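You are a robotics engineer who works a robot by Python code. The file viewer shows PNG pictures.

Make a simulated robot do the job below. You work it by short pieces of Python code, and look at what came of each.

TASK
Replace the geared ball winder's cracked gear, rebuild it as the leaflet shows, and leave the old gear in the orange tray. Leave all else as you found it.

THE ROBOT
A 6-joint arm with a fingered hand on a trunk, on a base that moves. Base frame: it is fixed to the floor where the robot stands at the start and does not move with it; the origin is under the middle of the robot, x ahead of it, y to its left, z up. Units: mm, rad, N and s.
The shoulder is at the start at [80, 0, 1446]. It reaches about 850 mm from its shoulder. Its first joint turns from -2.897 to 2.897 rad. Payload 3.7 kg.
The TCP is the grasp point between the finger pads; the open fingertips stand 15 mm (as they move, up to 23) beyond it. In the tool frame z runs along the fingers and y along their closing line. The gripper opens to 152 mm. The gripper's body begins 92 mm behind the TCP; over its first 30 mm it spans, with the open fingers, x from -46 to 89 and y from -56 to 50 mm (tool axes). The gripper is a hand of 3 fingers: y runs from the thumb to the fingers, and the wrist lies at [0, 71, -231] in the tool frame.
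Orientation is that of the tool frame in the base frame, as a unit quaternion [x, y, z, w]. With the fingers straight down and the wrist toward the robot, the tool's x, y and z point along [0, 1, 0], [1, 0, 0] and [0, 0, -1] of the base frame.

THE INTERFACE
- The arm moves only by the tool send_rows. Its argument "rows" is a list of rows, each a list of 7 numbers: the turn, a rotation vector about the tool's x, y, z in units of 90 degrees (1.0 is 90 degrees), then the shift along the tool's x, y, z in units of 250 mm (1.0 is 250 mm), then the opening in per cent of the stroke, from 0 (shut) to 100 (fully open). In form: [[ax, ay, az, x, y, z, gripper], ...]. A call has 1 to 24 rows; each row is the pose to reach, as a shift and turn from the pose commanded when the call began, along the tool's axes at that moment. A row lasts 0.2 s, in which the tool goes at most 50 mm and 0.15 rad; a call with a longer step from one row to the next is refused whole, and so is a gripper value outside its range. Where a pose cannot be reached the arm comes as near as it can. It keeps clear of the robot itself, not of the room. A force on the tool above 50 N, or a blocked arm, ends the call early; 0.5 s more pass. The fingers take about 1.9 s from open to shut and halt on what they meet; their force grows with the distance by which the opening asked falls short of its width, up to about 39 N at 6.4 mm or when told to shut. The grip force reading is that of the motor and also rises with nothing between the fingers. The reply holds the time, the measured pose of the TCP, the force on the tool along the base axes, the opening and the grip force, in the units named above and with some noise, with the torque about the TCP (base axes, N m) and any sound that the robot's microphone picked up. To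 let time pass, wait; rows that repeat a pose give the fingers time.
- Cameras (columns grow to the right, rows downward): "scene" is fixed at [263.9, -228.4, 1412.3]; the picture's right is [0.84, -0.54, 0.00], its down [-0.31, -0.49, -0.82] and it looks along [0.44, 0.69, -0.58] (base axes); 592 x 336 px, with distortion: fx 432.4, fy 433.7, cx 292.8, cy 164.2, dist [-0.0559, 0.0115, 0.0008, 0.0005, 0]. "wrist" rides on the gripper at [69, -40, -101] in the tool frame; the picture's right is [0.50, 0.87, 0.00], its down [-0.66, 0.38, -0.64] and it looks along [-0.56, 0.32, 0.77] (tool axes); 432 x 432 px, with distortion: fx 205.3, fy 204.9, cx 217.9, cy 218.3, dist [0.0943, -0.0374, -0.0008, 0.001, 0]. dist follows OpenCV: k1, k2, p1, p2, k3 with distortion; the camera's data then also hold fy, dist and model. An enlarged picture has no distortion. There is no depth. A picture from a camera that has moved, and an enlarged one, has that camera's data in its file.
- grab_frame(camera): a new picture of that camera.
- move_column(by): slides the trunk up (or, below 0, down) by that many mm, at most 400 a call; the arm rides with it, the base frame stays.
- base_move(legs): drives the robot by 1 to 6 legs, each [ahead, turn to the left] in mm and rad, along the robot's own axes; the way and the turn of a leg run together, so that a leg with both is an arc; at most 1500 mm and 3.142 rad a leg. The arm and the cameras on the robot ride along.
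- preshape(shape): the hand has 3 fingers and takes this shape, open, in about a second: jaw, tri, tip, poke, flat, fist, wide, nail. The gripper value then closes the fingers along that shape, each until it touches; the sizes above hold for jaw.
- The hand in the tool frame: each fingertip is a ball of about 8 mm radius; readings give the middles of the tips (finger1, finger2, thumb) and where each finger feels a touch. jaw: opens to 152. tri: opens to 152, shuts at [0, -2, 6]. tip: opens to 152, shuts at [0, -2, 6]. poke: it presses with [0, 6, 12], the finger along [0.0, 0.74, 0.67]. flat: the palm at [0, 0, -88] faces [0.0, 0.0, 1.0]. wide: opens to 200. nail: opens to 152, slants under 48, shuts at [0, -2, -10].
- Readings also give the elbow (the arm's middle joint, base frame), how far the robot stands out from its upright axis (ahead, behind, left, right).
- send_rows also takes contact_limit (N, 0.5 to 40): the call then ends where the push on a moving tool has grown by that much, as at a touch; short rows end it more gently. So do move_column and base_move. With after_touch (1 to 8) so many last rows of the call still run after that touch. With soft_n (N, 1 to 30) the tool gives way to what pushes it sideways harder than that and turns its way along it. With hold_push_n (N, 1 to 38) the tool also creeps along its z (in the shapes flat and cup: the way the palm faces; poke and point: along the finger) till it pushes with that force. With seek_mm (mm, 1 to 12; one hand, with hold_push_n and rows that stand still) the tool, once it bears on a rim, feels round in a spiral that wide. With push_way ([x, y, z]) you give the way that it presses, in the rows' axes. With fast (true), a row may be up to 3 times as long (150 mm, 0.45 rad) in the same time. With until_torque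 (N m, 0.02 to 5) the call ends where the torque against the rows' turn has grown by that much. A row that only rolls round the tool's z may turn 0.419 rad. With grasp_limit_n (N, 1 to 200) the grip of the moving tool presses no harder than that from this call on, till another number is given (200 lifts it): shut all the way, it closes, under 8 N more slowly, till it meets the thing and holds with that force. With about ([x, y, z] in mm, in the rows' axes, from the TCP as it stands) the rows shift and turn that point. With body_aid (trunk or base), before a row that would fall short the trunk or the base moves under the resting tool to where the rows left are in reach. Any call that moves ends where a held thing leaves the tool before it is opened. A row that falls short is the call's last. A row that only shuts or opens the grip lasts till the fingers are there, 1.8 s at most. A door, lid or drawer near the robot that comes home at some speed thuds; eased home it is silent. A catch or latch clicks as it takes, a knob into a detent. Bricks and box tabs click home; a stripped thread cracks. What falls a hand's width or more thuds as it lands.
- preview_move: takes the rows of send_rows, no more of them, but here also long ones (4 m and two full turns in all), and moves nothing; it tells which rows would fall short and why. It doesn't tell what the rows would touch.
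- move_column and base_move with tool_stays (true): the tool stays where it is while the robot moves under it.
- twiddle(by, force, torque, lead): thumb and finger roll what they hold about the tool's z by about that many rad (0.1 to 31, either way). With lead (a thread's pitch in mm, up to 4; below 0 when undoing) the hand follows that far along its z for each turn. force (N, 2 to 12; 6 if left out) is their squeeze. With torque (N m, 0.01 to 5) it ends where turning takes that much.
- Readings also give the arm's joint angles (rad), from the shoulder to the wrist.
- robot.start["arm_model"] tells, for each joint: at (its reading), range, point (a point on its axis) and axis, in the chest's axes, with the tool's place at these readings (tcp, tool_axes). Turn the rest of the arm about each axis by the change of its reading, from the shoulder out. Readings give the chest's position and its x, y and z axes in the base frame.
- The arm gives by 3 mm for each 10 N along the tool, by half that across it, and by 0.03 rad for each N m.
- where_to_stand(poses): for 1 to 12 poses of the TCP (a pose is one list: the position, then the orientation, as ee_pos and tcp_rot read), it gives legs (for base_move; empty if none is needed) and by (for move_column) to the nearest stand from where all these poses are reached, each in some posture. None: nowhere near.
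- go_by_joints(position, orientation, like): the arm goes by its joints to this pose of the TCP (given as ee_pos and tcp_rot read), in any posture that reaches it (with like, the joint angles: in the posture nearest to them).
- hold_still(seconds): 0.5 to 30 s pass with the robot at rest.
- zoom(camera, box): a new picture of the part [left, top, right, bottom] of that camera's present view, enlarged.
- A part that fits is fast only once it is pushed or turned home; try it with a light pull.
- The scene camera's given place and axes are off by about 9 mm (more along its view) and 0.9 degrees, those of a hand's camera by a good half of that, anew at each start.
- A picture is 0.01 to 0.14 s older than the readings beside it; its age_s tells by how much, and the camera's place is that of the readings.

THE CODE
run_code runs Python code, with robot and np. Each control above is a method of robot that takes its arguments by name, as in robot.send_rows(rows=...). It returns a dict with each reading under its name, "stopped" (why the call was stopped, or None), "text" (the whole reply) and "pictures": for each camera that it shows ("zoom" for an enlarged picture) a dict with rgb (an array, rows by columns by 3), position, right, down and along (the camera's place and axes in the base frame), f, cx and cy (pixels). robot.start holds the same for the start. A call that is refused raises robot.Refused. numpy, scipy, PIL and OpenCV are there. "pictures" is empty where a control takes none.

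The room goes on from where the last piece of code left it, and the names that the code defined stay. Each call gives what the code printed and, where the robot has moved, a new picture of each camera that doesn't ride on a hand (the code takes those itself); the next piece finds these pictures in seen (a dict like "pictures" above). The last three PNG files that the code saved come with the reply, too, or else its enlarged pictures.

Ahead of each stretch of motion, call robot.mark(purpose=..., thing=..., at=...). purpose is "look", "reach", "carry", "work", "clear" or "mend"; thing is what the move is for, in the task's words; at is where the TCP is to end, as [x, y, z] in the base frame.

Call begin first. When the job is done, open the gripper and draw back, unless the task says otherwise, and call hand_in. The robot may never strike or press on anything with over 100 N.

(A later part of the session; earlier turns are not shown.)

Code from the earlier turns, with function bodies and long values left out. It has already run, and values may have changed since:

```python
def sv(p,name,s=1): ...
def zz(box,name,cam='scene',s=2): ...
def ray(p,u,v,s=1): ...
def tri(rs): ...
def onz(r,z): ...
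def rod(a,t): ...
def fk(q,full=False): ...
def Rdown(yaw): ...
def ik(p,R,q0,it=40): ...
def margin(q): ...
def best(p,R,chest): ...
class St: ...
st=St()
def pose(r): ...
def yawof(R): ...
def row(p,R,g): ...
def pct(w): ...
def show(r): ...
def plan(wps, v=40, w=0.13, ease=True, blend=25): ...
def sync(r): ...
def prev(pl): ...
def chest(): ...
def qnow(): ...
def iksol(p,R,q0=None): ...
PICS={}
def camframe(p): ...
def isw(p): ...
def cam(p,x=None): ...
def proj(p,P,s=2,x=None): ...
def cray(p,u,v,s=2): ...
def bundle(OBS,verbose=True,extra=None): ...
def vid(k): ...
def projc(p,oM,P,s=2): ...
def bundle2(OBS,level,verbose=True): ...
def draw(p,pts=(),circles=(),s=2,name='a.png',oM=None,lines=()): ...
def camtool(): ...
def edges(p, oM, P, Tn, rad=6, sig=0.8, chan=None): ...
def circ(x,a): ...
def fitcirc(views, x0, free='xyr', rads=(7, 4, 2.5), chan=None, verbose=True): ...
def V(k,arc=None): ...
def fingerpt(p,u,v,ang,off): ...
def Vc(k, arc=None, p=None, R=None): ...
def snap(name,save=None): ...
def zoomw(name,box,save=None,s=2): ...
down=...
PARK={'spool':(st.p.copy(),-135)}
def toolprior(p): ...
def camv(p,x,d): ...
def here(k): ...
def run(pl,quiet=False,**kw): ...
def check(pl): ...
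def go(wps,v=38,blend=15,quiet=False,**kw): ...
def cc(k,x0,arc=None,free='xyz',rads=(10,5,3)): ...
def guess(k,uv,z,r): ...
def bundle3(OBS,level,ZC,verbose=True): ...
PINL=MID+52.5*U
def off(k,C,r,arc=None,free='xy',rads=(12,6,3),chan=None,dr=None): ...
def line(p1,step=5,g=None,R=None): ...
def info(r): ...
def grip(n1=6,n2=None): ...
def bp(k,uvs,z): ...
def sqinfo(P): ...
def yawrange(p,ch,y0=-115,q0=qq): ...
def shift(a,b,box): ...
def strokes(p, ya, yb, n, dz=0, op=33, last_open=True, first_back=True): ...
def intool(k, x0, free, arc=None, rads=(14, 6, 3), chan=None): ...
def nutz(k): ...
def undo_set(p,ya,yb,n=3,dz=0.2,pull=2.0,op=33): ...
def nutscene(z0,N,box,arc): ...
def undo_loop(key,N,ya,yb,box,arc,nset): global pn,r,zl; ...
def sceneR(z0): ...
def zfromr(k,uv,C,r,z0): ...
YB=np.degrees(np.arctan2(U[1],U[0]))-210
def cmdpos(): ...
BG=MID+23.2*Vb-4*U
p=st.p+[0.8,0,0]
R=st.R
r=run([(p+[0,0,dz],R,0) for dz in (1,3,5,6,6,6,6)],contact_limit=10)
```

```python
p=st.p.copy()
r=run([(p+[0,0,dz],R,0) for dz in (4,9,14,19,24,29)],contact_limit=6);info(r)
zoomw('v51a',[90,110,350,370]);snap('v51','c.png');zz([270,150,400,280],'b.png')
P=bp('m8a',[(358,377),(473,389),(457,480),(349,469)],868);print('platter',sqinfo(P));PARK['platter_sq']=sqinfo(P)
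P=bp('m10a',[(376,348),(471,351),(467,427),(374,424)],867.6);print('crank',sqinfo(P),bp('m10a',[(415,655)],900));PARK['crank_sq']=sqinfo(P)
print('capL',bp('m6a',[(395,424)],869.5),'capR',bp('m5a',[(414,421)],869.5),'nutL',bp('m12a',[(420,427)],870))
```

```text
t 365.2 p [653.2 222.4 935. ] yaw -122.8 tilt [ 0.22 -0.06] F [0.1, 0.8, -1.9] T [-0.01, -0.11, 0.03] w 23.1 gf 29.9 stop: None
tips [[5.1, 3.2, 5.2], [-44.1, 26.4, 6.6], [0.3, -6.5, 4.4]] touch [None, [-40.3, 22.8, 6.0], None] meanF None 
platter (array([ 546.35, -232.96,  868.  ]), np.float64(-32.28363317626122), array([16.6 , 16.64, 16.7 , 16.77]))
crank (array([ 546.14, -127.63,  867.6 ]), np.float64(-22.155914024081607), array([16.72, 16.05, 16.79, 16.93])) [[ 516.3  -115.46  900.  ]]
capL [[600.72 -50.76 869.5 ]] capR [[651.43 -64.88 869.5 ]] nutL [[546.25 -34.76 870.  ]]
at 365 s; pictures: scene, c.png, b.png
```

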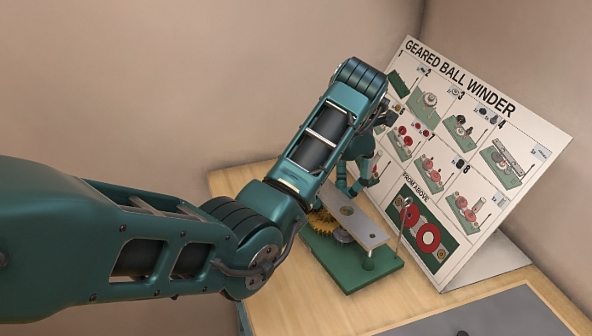

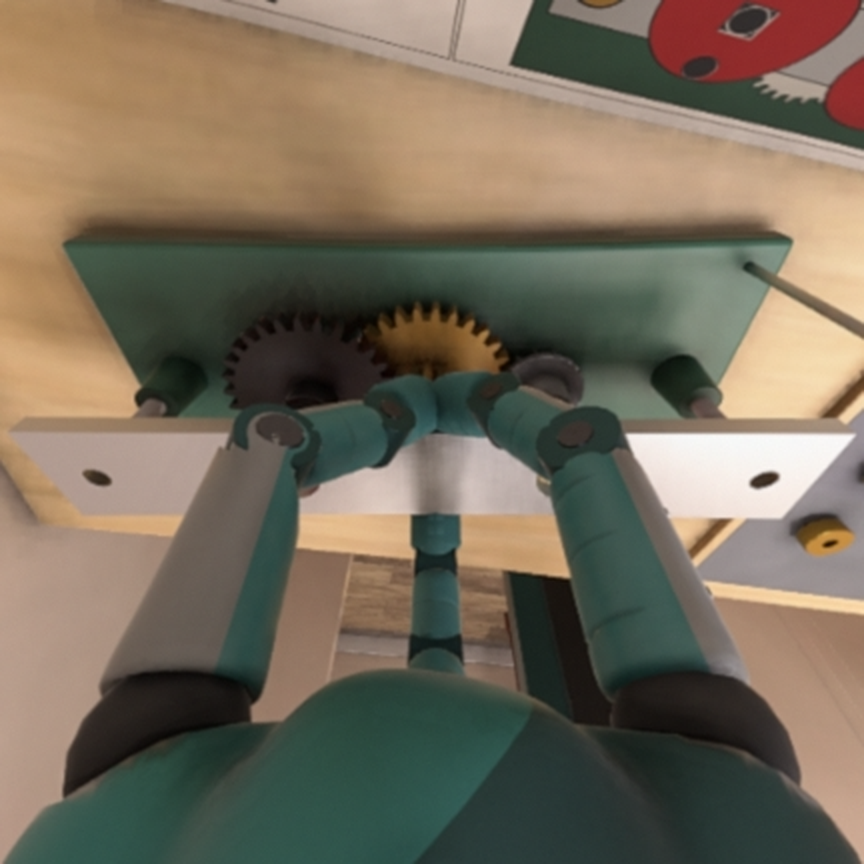

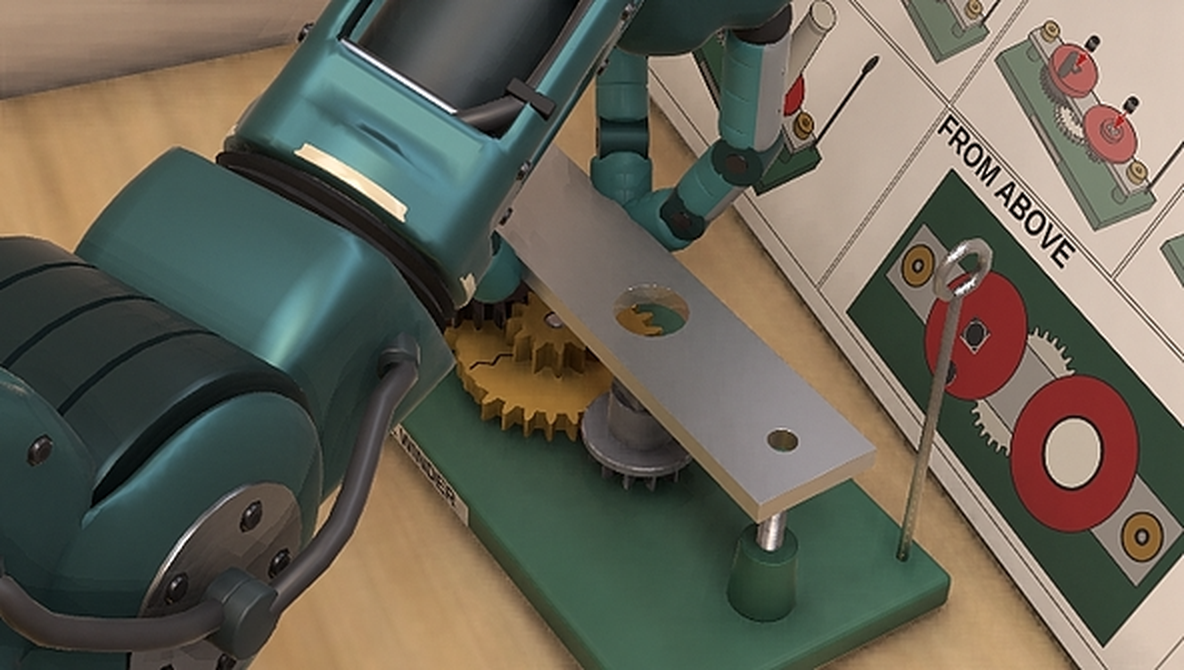

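```python
def uv_(h): a=np.radians(h);return np.array([np.cos(a),np.sin(a)]),np.array([np.sin(a),-np.cos(a)])
U2,V2=uv_(84);BP=np.array([553,-193])+23.5*V2-5*U2;print(BP)
robot.mark(purpose='carry',thing='bridge',at=[*BP,877])
p=st.p.copy()
r=go([((p[0]-12,p[1],939),YB,0),((592,205,939),YB,0),((592,40,930),-125,0),((591,-130,908),-126,0),((*BP,898),-126,0),((*BP,887),-126,0)],v=26,blend=12);info(r)
snap('m15','a.png');zoomw('m15a',[0,130,200,330],'b.png');zoomw('m15b',[232,130,432,330],'c.png')
```

```text
[ 575.85 -200.43]
t 369.6 p [ 577.5 -200.3  885. ] yaw -125.7 tilt [0.07 0.22] F [-0.2, 0.4, -2.3] T [-0.02, -0.07, -0.01] w 23.1 gf 29.7 stop: None
tips [[5.1, 3.2, 5.2], [-44.1, 26.4, 6.6], [0.3, -6.5, 4.4]] touch [None, [-39.5, 23.5, 6.3], None] meanF None
at 370 s; pictures: scene, a.png, b.png, c.png
```

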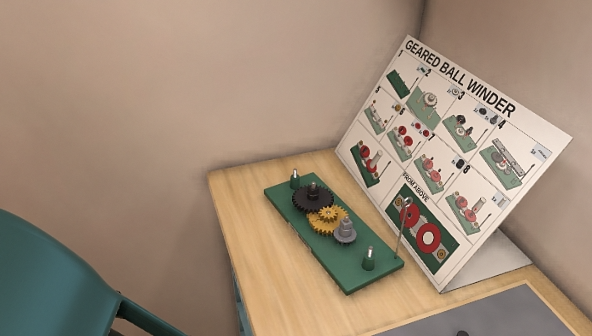

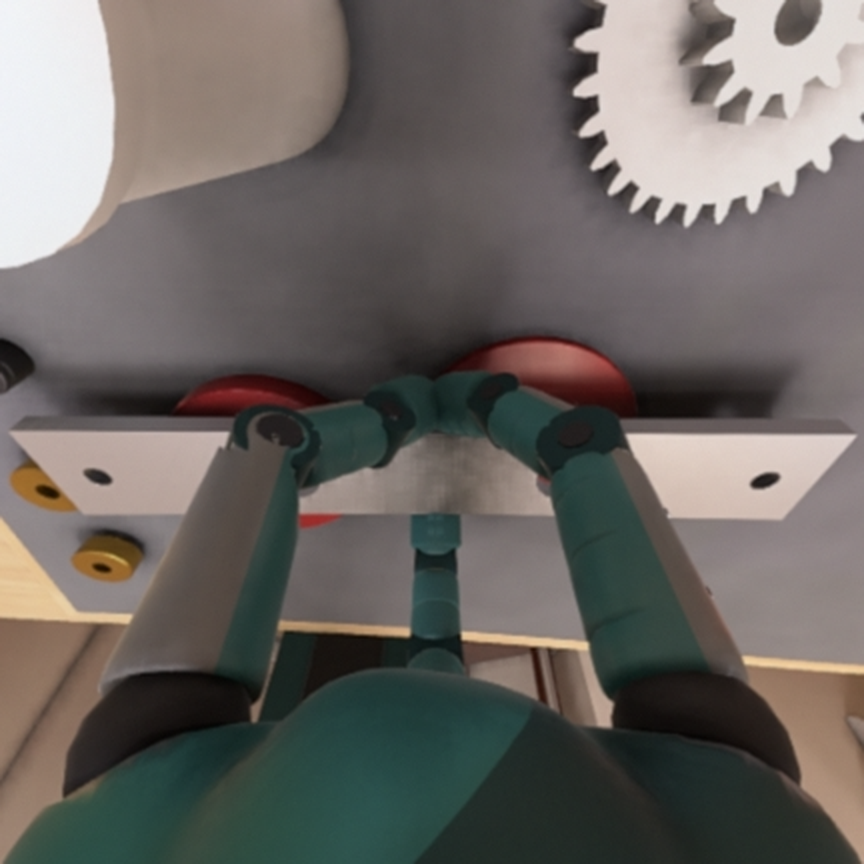

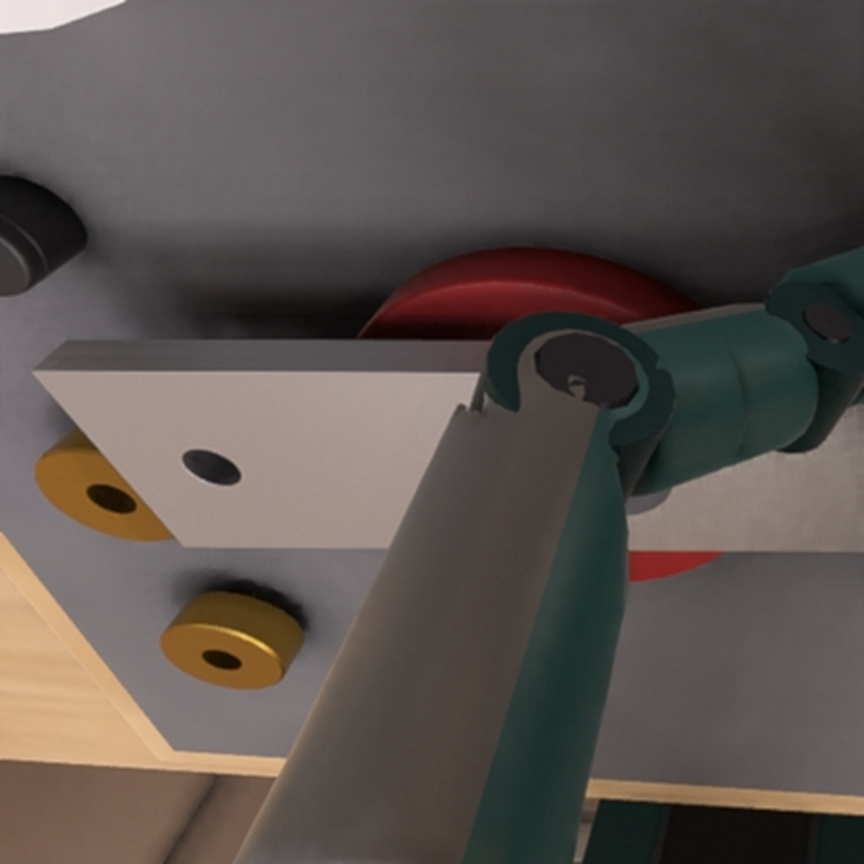

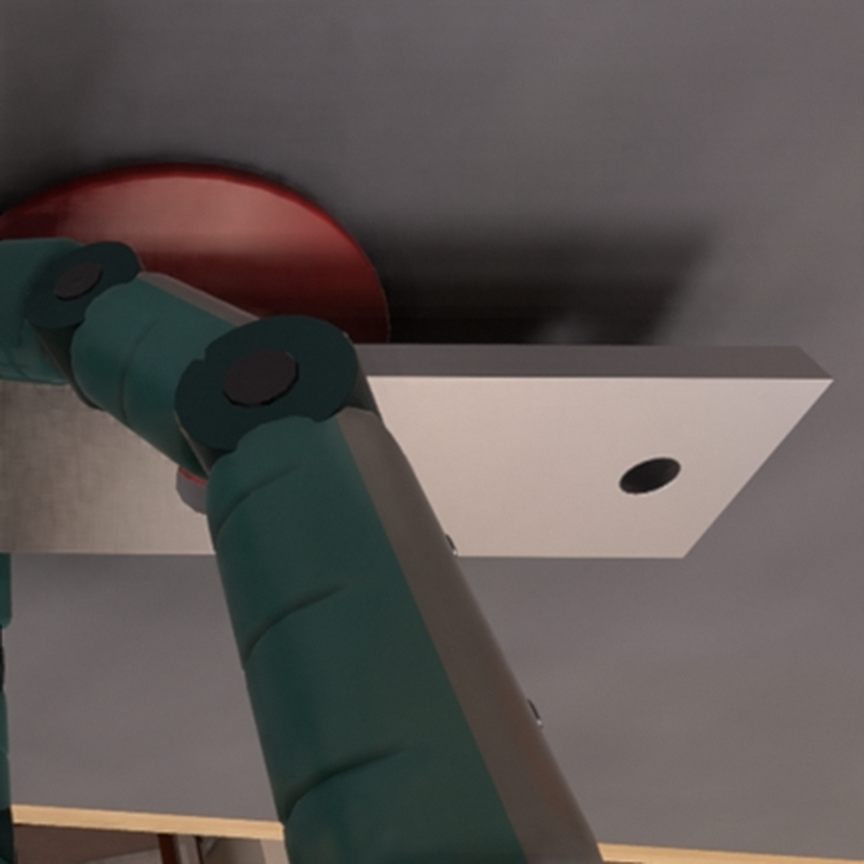

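```python
st.p[0]-=0  # keep the line
r=down(st.p[2]-14,step=2.5,limit=3.5);info(r)
r=run([(st.p,st.R,0)]*3);info(r)
snap('m16','a.png');zoomw('m16a',[0,130,200,330]);zoomw('m16b',[232,130,432,330])
PICS['S19']=zz([280,165,380,255],'b.png');PICS['S20']=zz([315,200,370,252],'c.png')
```

```text
t 371.1 p [ 577.6 -201.3  879.5] yaw -125.9 tilt [-0.11  0.04] F [-0.2, 0.1, -2.9] T [-0.01, -0.06, 0.0] w 23.0 gf 29.6 stop: stopped in row 5: the force on the tool changed by as much as was asked; the commanded pose now lies on the row's line, as far along as the tool got
tips [[5.1, 3.2, 5.2], [-44.1, 26.4, 6.6], [0.3, -6.5, 4.4]] touch [None, [-40.3, 23.2, 5.7], None] meanF None 
t 371.8 p [ 577.6 -201.3  879.5] yaw -125.9 tilt [-0.11  0.04] F [0.2, 0.6, -2.5] T [-0.02, -0.04, 0.0] w 23.0 gf 30.0 stop: None
tips [[5.1, 3.2, 5.2], [-44.1, 26.4, 6.6], [0.3, -6.5, 4.4]] touch [None, [-40.1, 22.9, 6.7], None] meanF [-0.16, 0.07, -1.97]
at 372 s; pictures: scene, a.png, b.png, c.png
```

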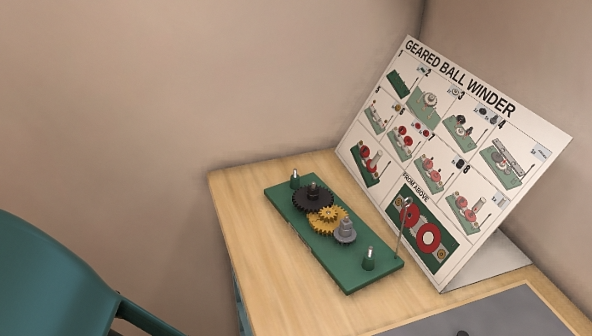

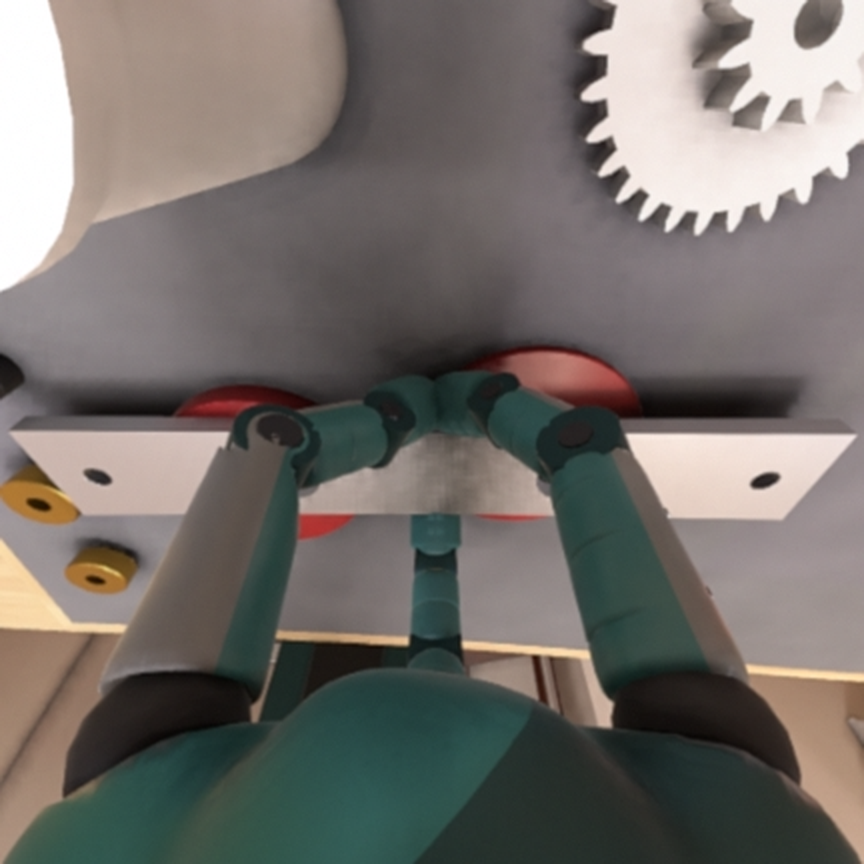

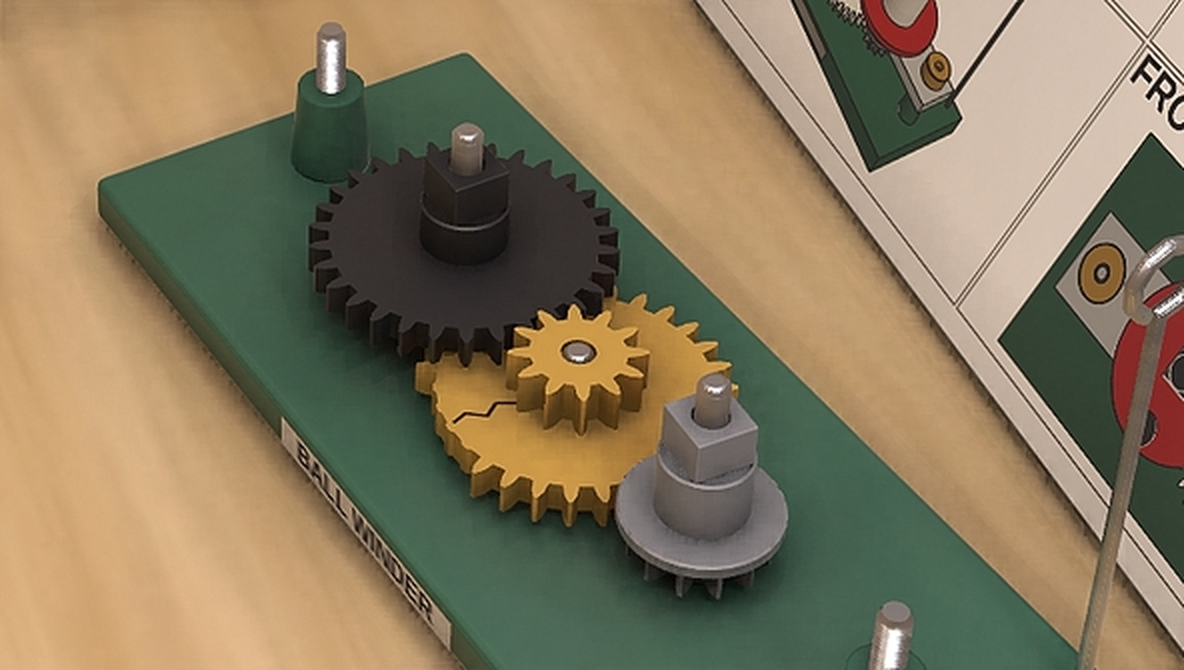

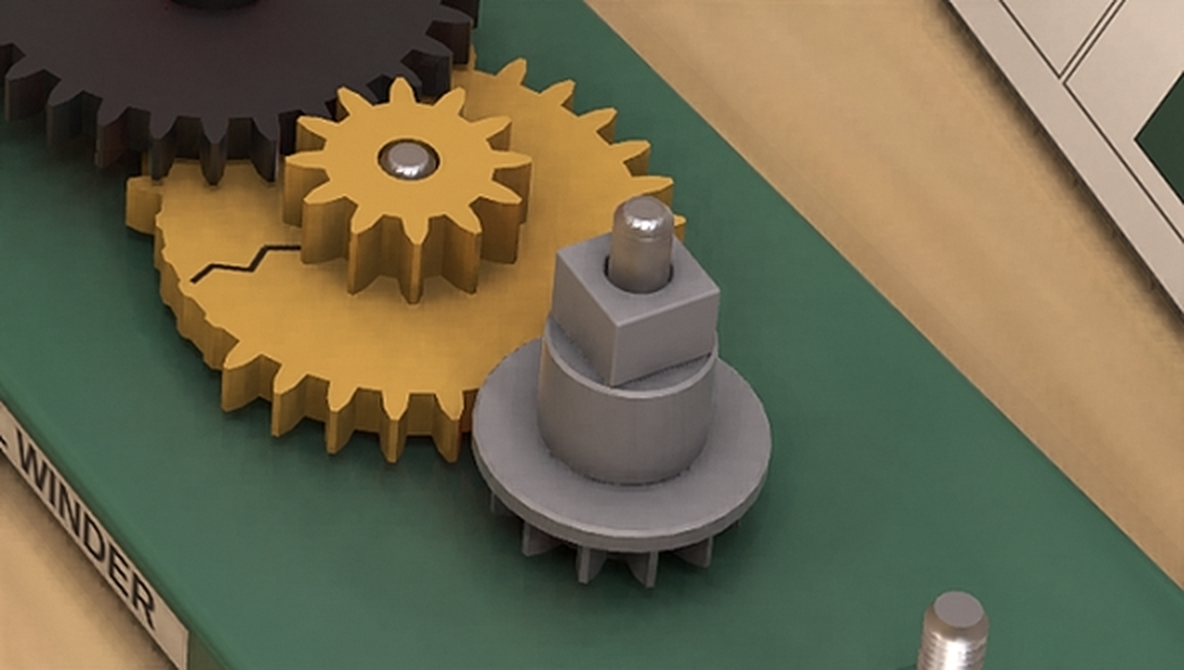

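```python
st.p=cmdpos();print(st.p)
p=st.p+[0,0,-1.8]
r=run([(p,st.R,0)]*4);info(r)
snap('m17','a.png');zoomw('m17a',[0,130,200,330]);zoomw('m17b',[232,130,432,330])
```

```text
[ 576.63 -200.02  879.4 ]
t 372.7 p [ 575.9 -200.   877.7] yaw -125.7 tilt [-0.25 -0.04] F [-0.1, -0.1, 1.5] T [0.02, 0.13, -0.01] w 23.0 gf 29.6 stop: None
tips [[5.1, 3.2, 5.2], [-44.1, 26.4, 6.6], [0.3, -6.5, 4.4]] touch [None, [-41.0, 24.1, 6.7], None] meanF [0.31, -0.23, 1.84]
at 373 s; pictures: scene, a.png
```

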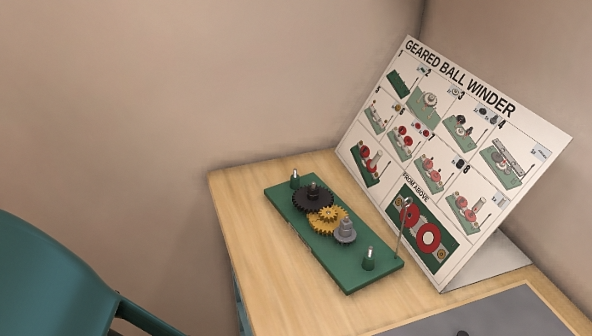

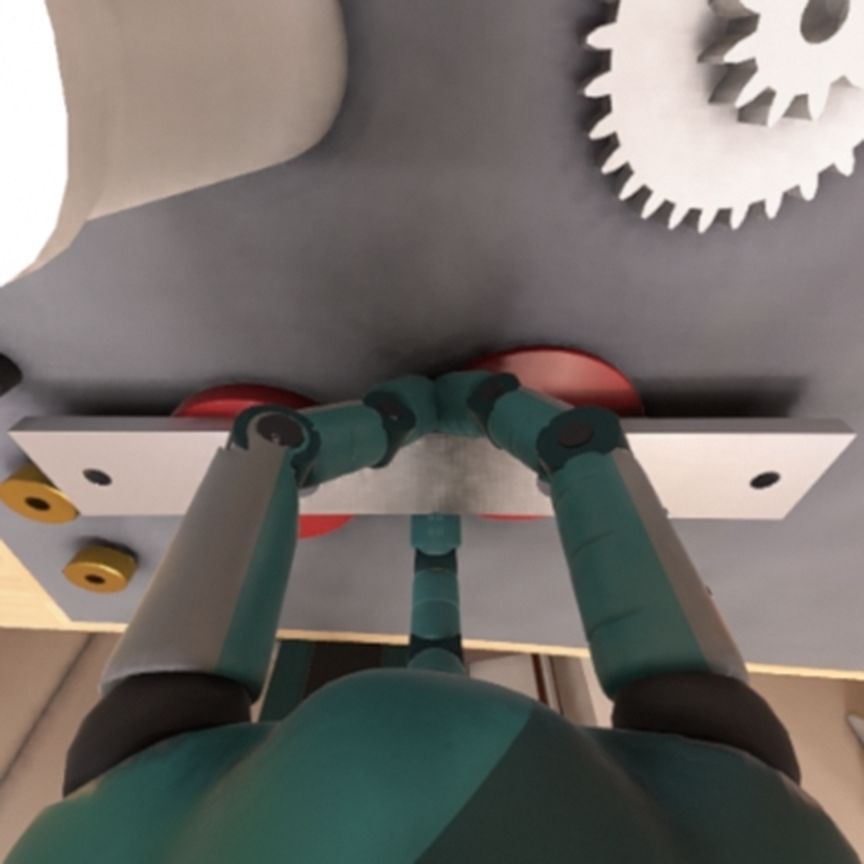

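```python
PARK['bridge']=(st.p.copy(),-126,pose(st.last)[0])
robot.mark(purpose='clear',thing='bridge',at=[*BP,905])
p=st.p+[0,0,0.6]
r=run([(p,st.R,pct(100))]*2);info(r)
snap('m18','a.png');zoomw('m18a',[0,130,200,330],'b.png');zoomw('m18b',[232,130,432,330],'c.png')
```

```text
t 374.4 p [ 575.8 -200.6  878.3] yaw -125.9 tilt [-0.22  0.07] F [0.9, 0.9, -0.9] T [-0.02, -0.02, 0.0] w 102.7 gf 0.0 stop: None
tips [[50.4, 30.2, 5.7], [-51.2, 28.2, 6.6], [0.2, -59.0, 6.6]] touch None meanF None
at 374 s; pictures: scene, a.png, b.png, c.png
```

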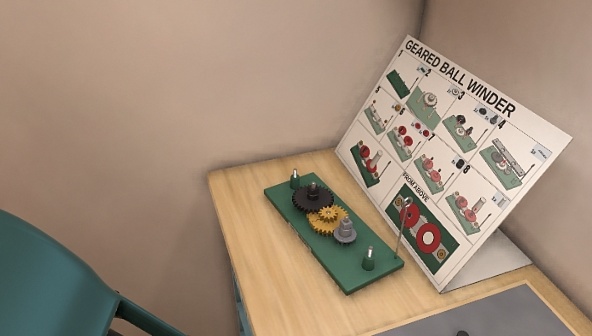

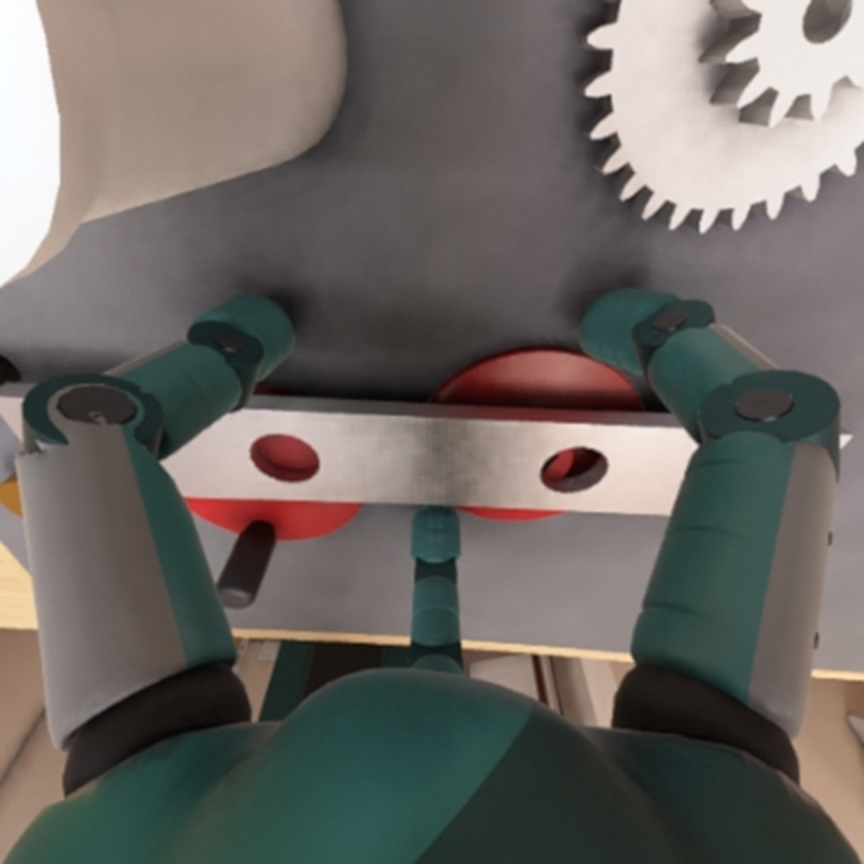

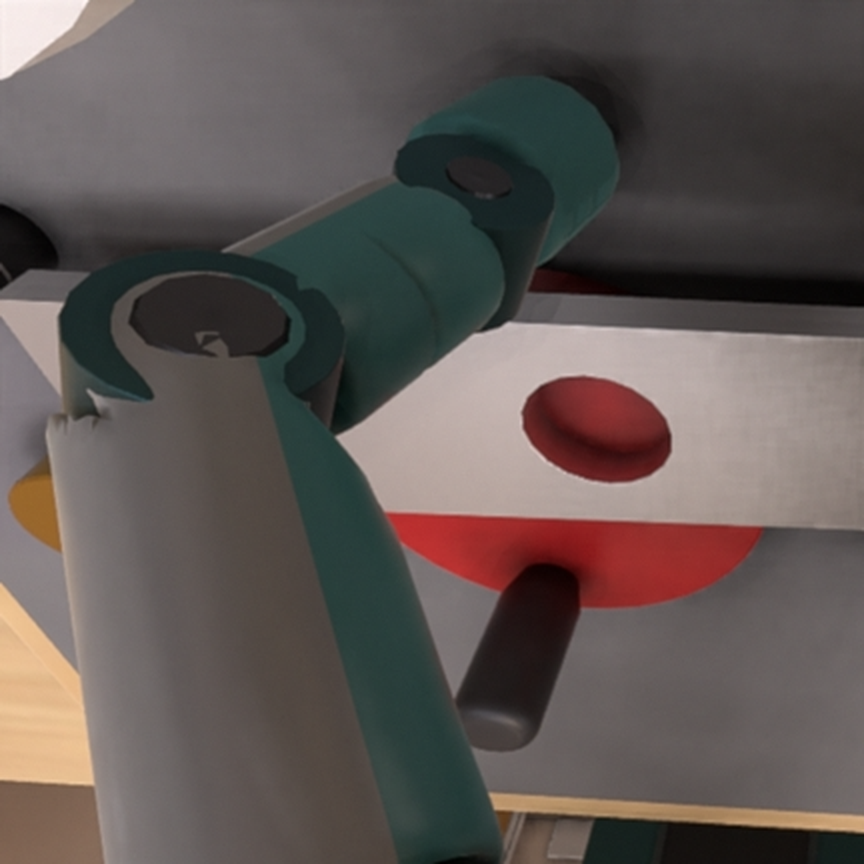

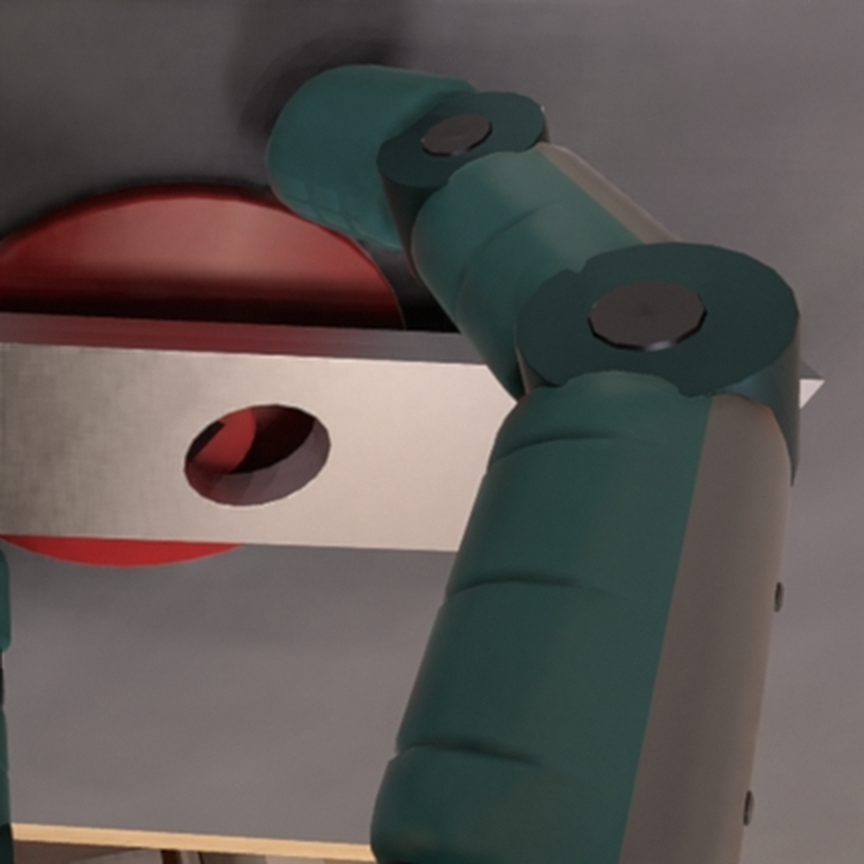

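```python
hL=bp('m18a',[(597,428)],876)[0];hR=bp('m18b',[(257,454)],876)[0];print(hL,hR,np.linalg.norm(hL-hR),(hL+hR)/2,np.degrees(np.arctan2(*(hL-hR)[1::-1])))
robot.mark(purpose='reach',thing='black gear',at=[*PINL,904])
p=st.p.copy()
r=go([((p[0],p[1],903),-126,None),((592,-150,922),-134,pct(62)),((590,30,942),-128,pct(40)),((592,200,955),-122,pct(34)),((*PINL,955),-120,pct(34)),((*PINL,934),-120,pct(34))],v=36,blend=10)
zoomw('v52a',[130,80,310,260],'a.png');snap('v52','b.png');zoomw('v52b',[240,90,400,250],'c.png')
```

```text
[ 565.1  -144.06  876.  ] [ 547.96 -248.73  876.  ] 106.06075782473314 [ 556.53 -196.4   876.  ] 80.70255329896571
t 378.3 p [632.5 281.3 935.6] yaw -119.9 tilt [-0.22  0.06] F [-1.0, 0.0, 0.1] T [-0.01, 0.02, 0.02] w 34.0 gf 0.0 stop: None
at 378 s; pictures: scene, a.png, b.png, c.png
```

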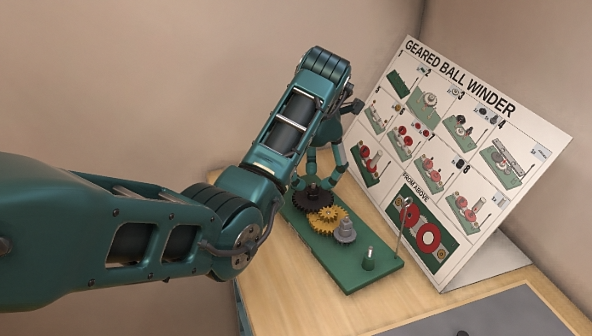

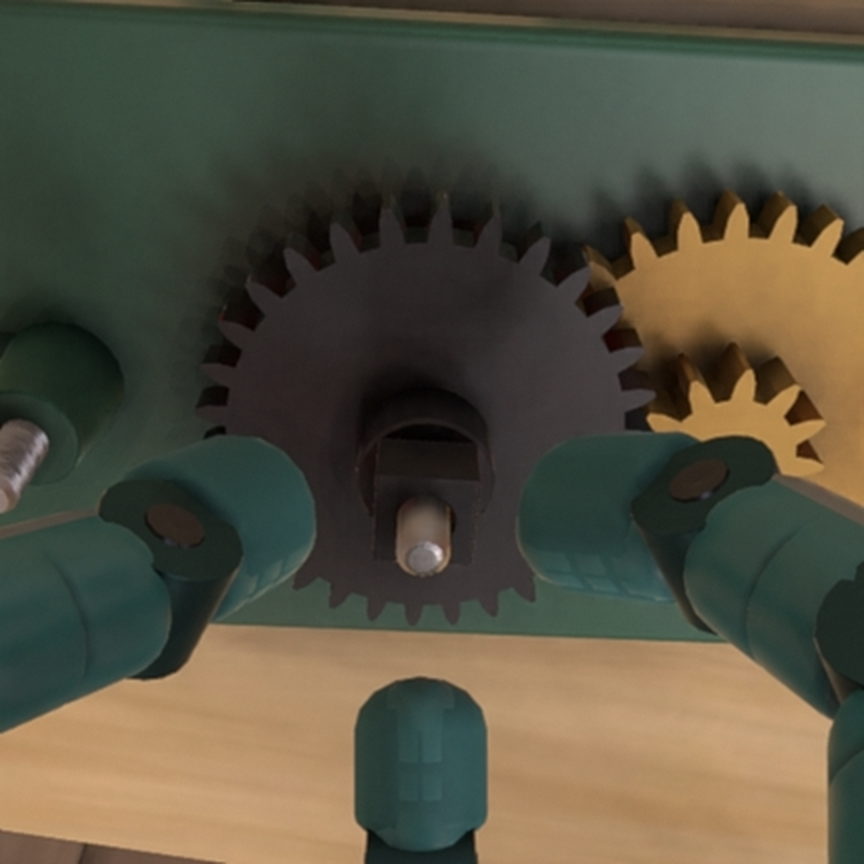

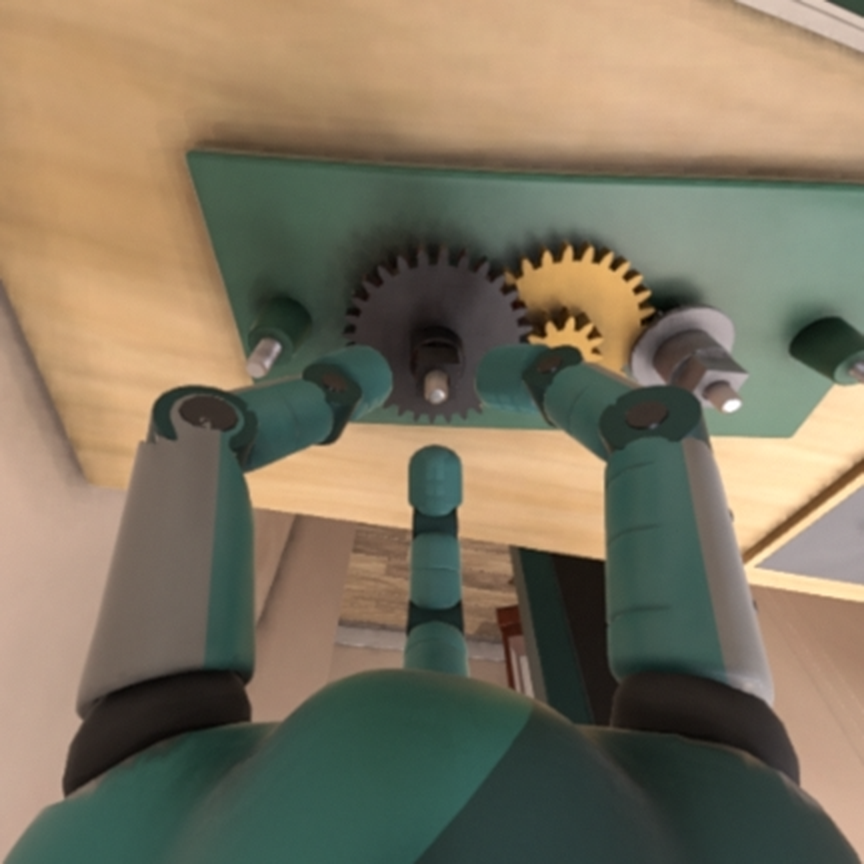

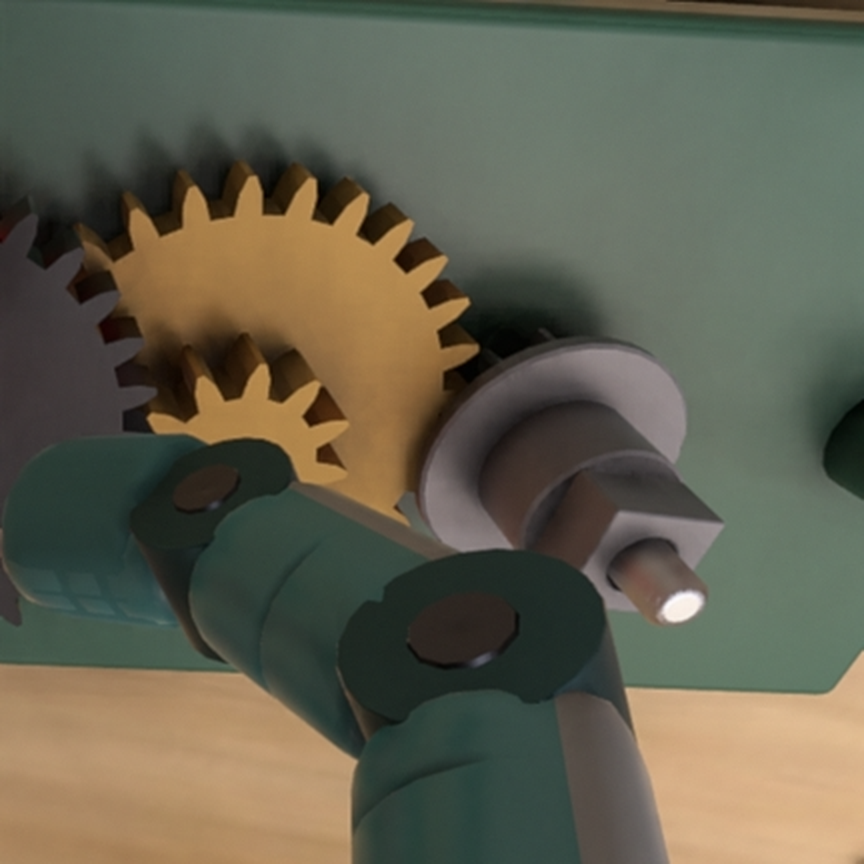

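```python
import inspect
print(st.p, yawof(st.R), st.g)
print(PARK)
```

```text
[633.38 280.93 934.  ] -119.99999999999999 22.36842105263158
{'spool': (array([ 672.1, -169.3,  920. ]), -135), 'spooltop': array([ 670.15, -168.23,  945.88,   19.92]), 'capR': (array([650. , -65. , 871.5]), -135, array([650.3, -64.8, 871.5])), 'capL': (array([600., -52., 872.]), -135, array([600.1, -52.2, 872. ])), 'platter': (array([ 545. , -235. ,  882.2]), -145, array([ 545. , -235. ,  882.2])), 'crank': (array([ 548. , -128. ,  873.9]), -140, array([ 548. , -128.2,  873.9])), 'nutL': (array([545. , -35. , 873.9]), -138, array([546.8, -34.9, 873.9])), 'nutR': (array([492. , -24. , 872.7]), -138, array([491.7, -24. , 872.7])), 'platter_sq': (array([ 546.35, -232.96,  868.  ]), np.float64(-32.28363317626122), array([16.6 , 16.64, 16.7 , 16.77])), 'crank_sq': (array([ 546.14, -127.63,  867.6 ]), np.float64(-22.155914024081607), array([16.72, 16.05, 16.79, 16.93])), 'bridge': (array([ 576.63, -200.02,  877.6 ]), -126, array([ 575.9, -200. ,  877.7]))}
at 378 s; pictures: none, as the robot has not moved
```

```python
w=snap('v53','v53.png')
z=zz([230,110,430,230],'s53.png')
print(here('v53')[0])
```

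```text
[632.01 280.83 935.27]
at 378 s; pictures: v53.png, s53.png
```

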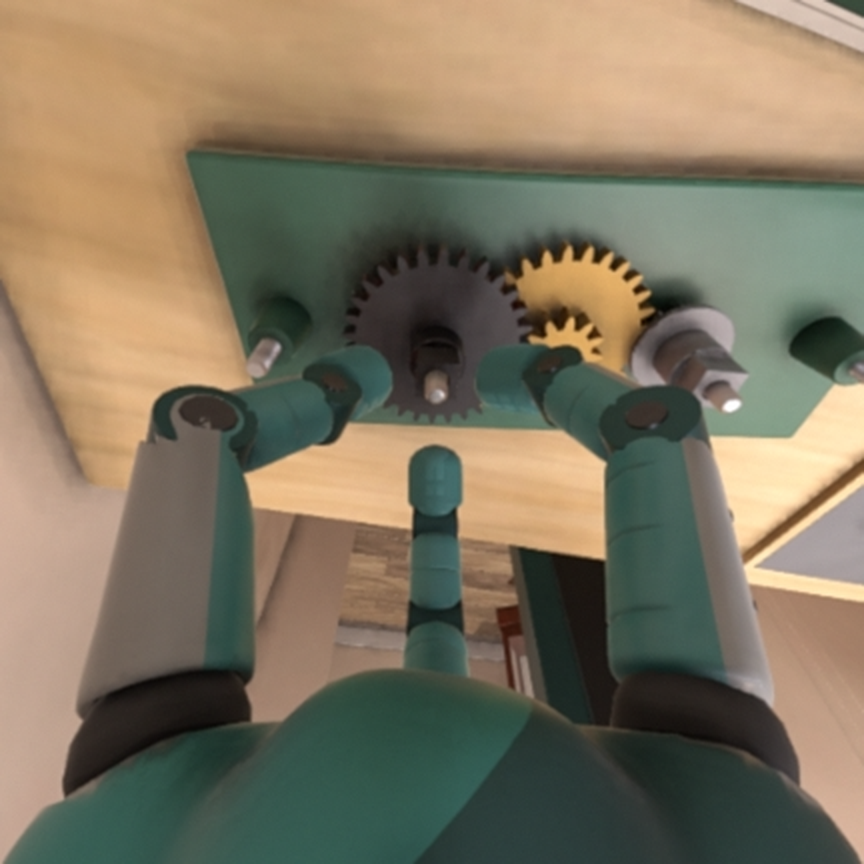

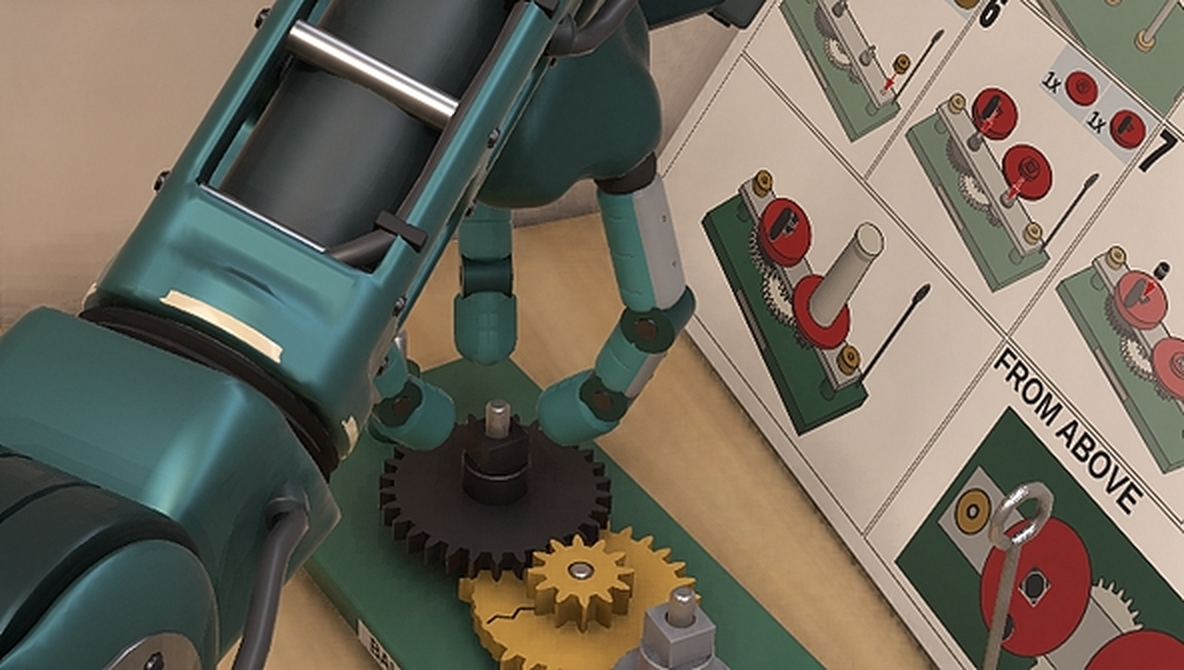

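```python
z=zz([280,160,350,230],'s53b.png')
robot.mark(purpose='reach',thing='black gear',at=[633.8,281.0,904.5])
r=run(line([633.9,281.0,912],step=8),quiet=True); info(r)
r=down(904.3,step=4,limit=3)
w=snap('v54','v54.png'); print(here('v54')[0])
```

```text
tips [[20.8, 12.5, 6.1], [-20.9, 11.7, 5.8], [0.3, -26.2, 6.1]] touch None meanF None 
t 380.1 p [633.7 279.6 906.2] yaw -119.9 tilt [-0.08  0.14] F [0.7, -0.4, -0.4] T [0.01, -0.02, -0.01] w 34.0 gf 0.2 stop: None
[632.75 279.98 905.45]
at 380 s; pictures: scene, s53b.png, v54.png
```

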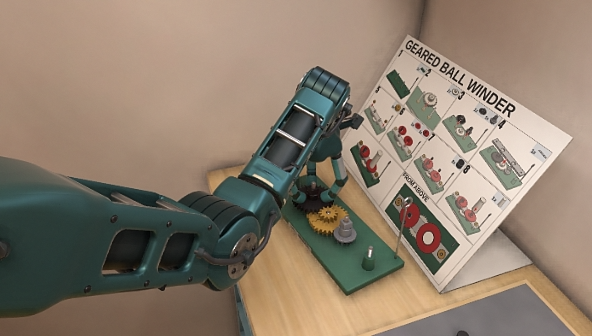

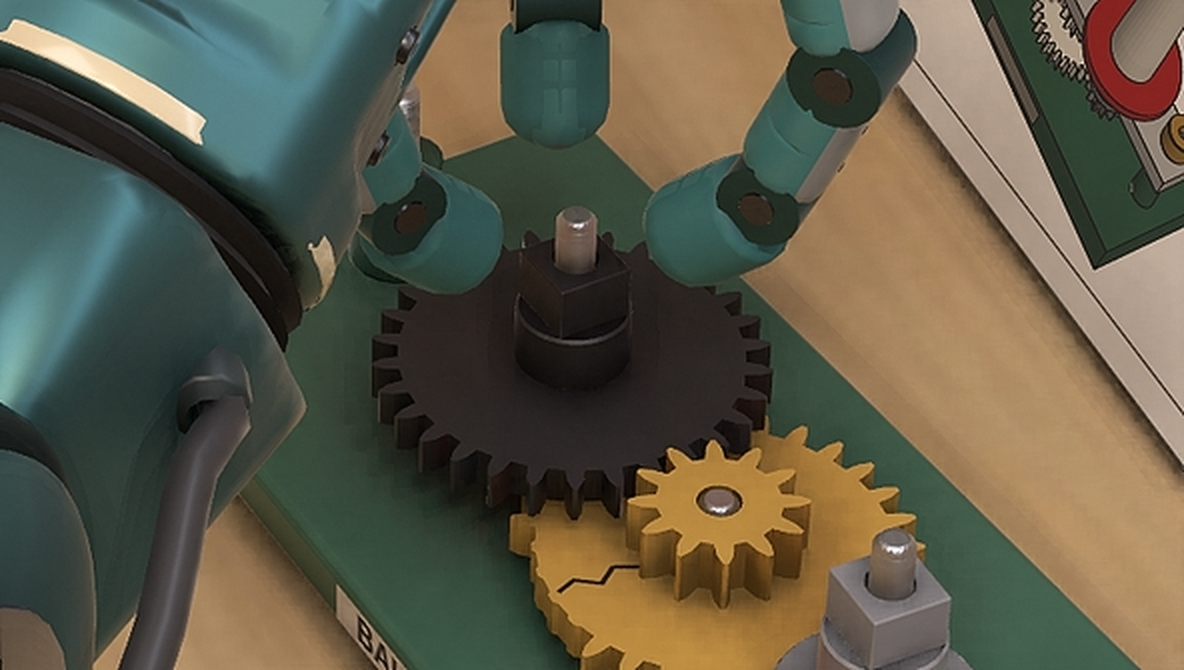

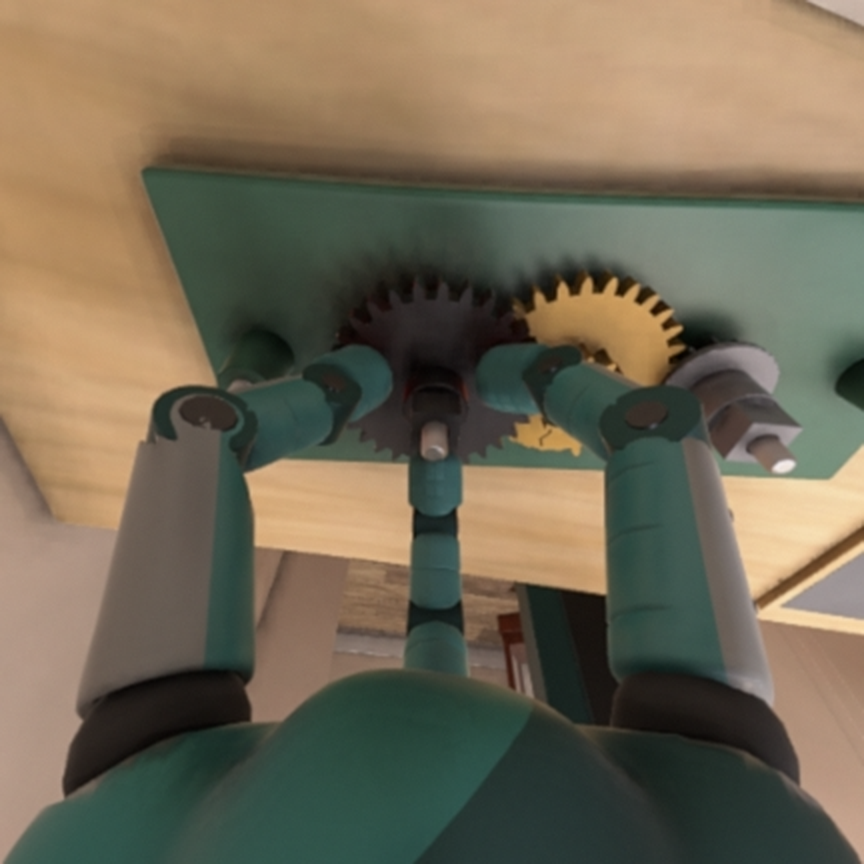

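```python
p=np.array([634.2,281.7,903.4])
r=run([(p,st.R,st.g),(p,st.R,0),(p,st.R,0)],grasp_limit_n=6); info(r)
w=snap('v55','v55.png'); print(here('v55')[0])
z=zz([280,160,350,230],'s55.png')
```

```text
t 381.7 p [633.6 282.5 904.4] yaw -119.9 tilt [-0.08  0.14] F [0.5, 0.6, 0.0] T [-0.02, -0.02, 0.02] w 17.9 gf 6.3 stop: None
tips [[15.0, 8.8, 6.0], [-14.8, 8.7, 5.0], [0.2, -16.0, 5.6]] touch [[11.1, 5.9, 5.5], [-9.1, 6.5, 4.9], [1.9, -8.1, 5.6]] meanF [0.02, 0.46, -0.01] 
[633.74 282.17 904.56]
at 382 s; pictures: scene, v55.png, s55.png
```

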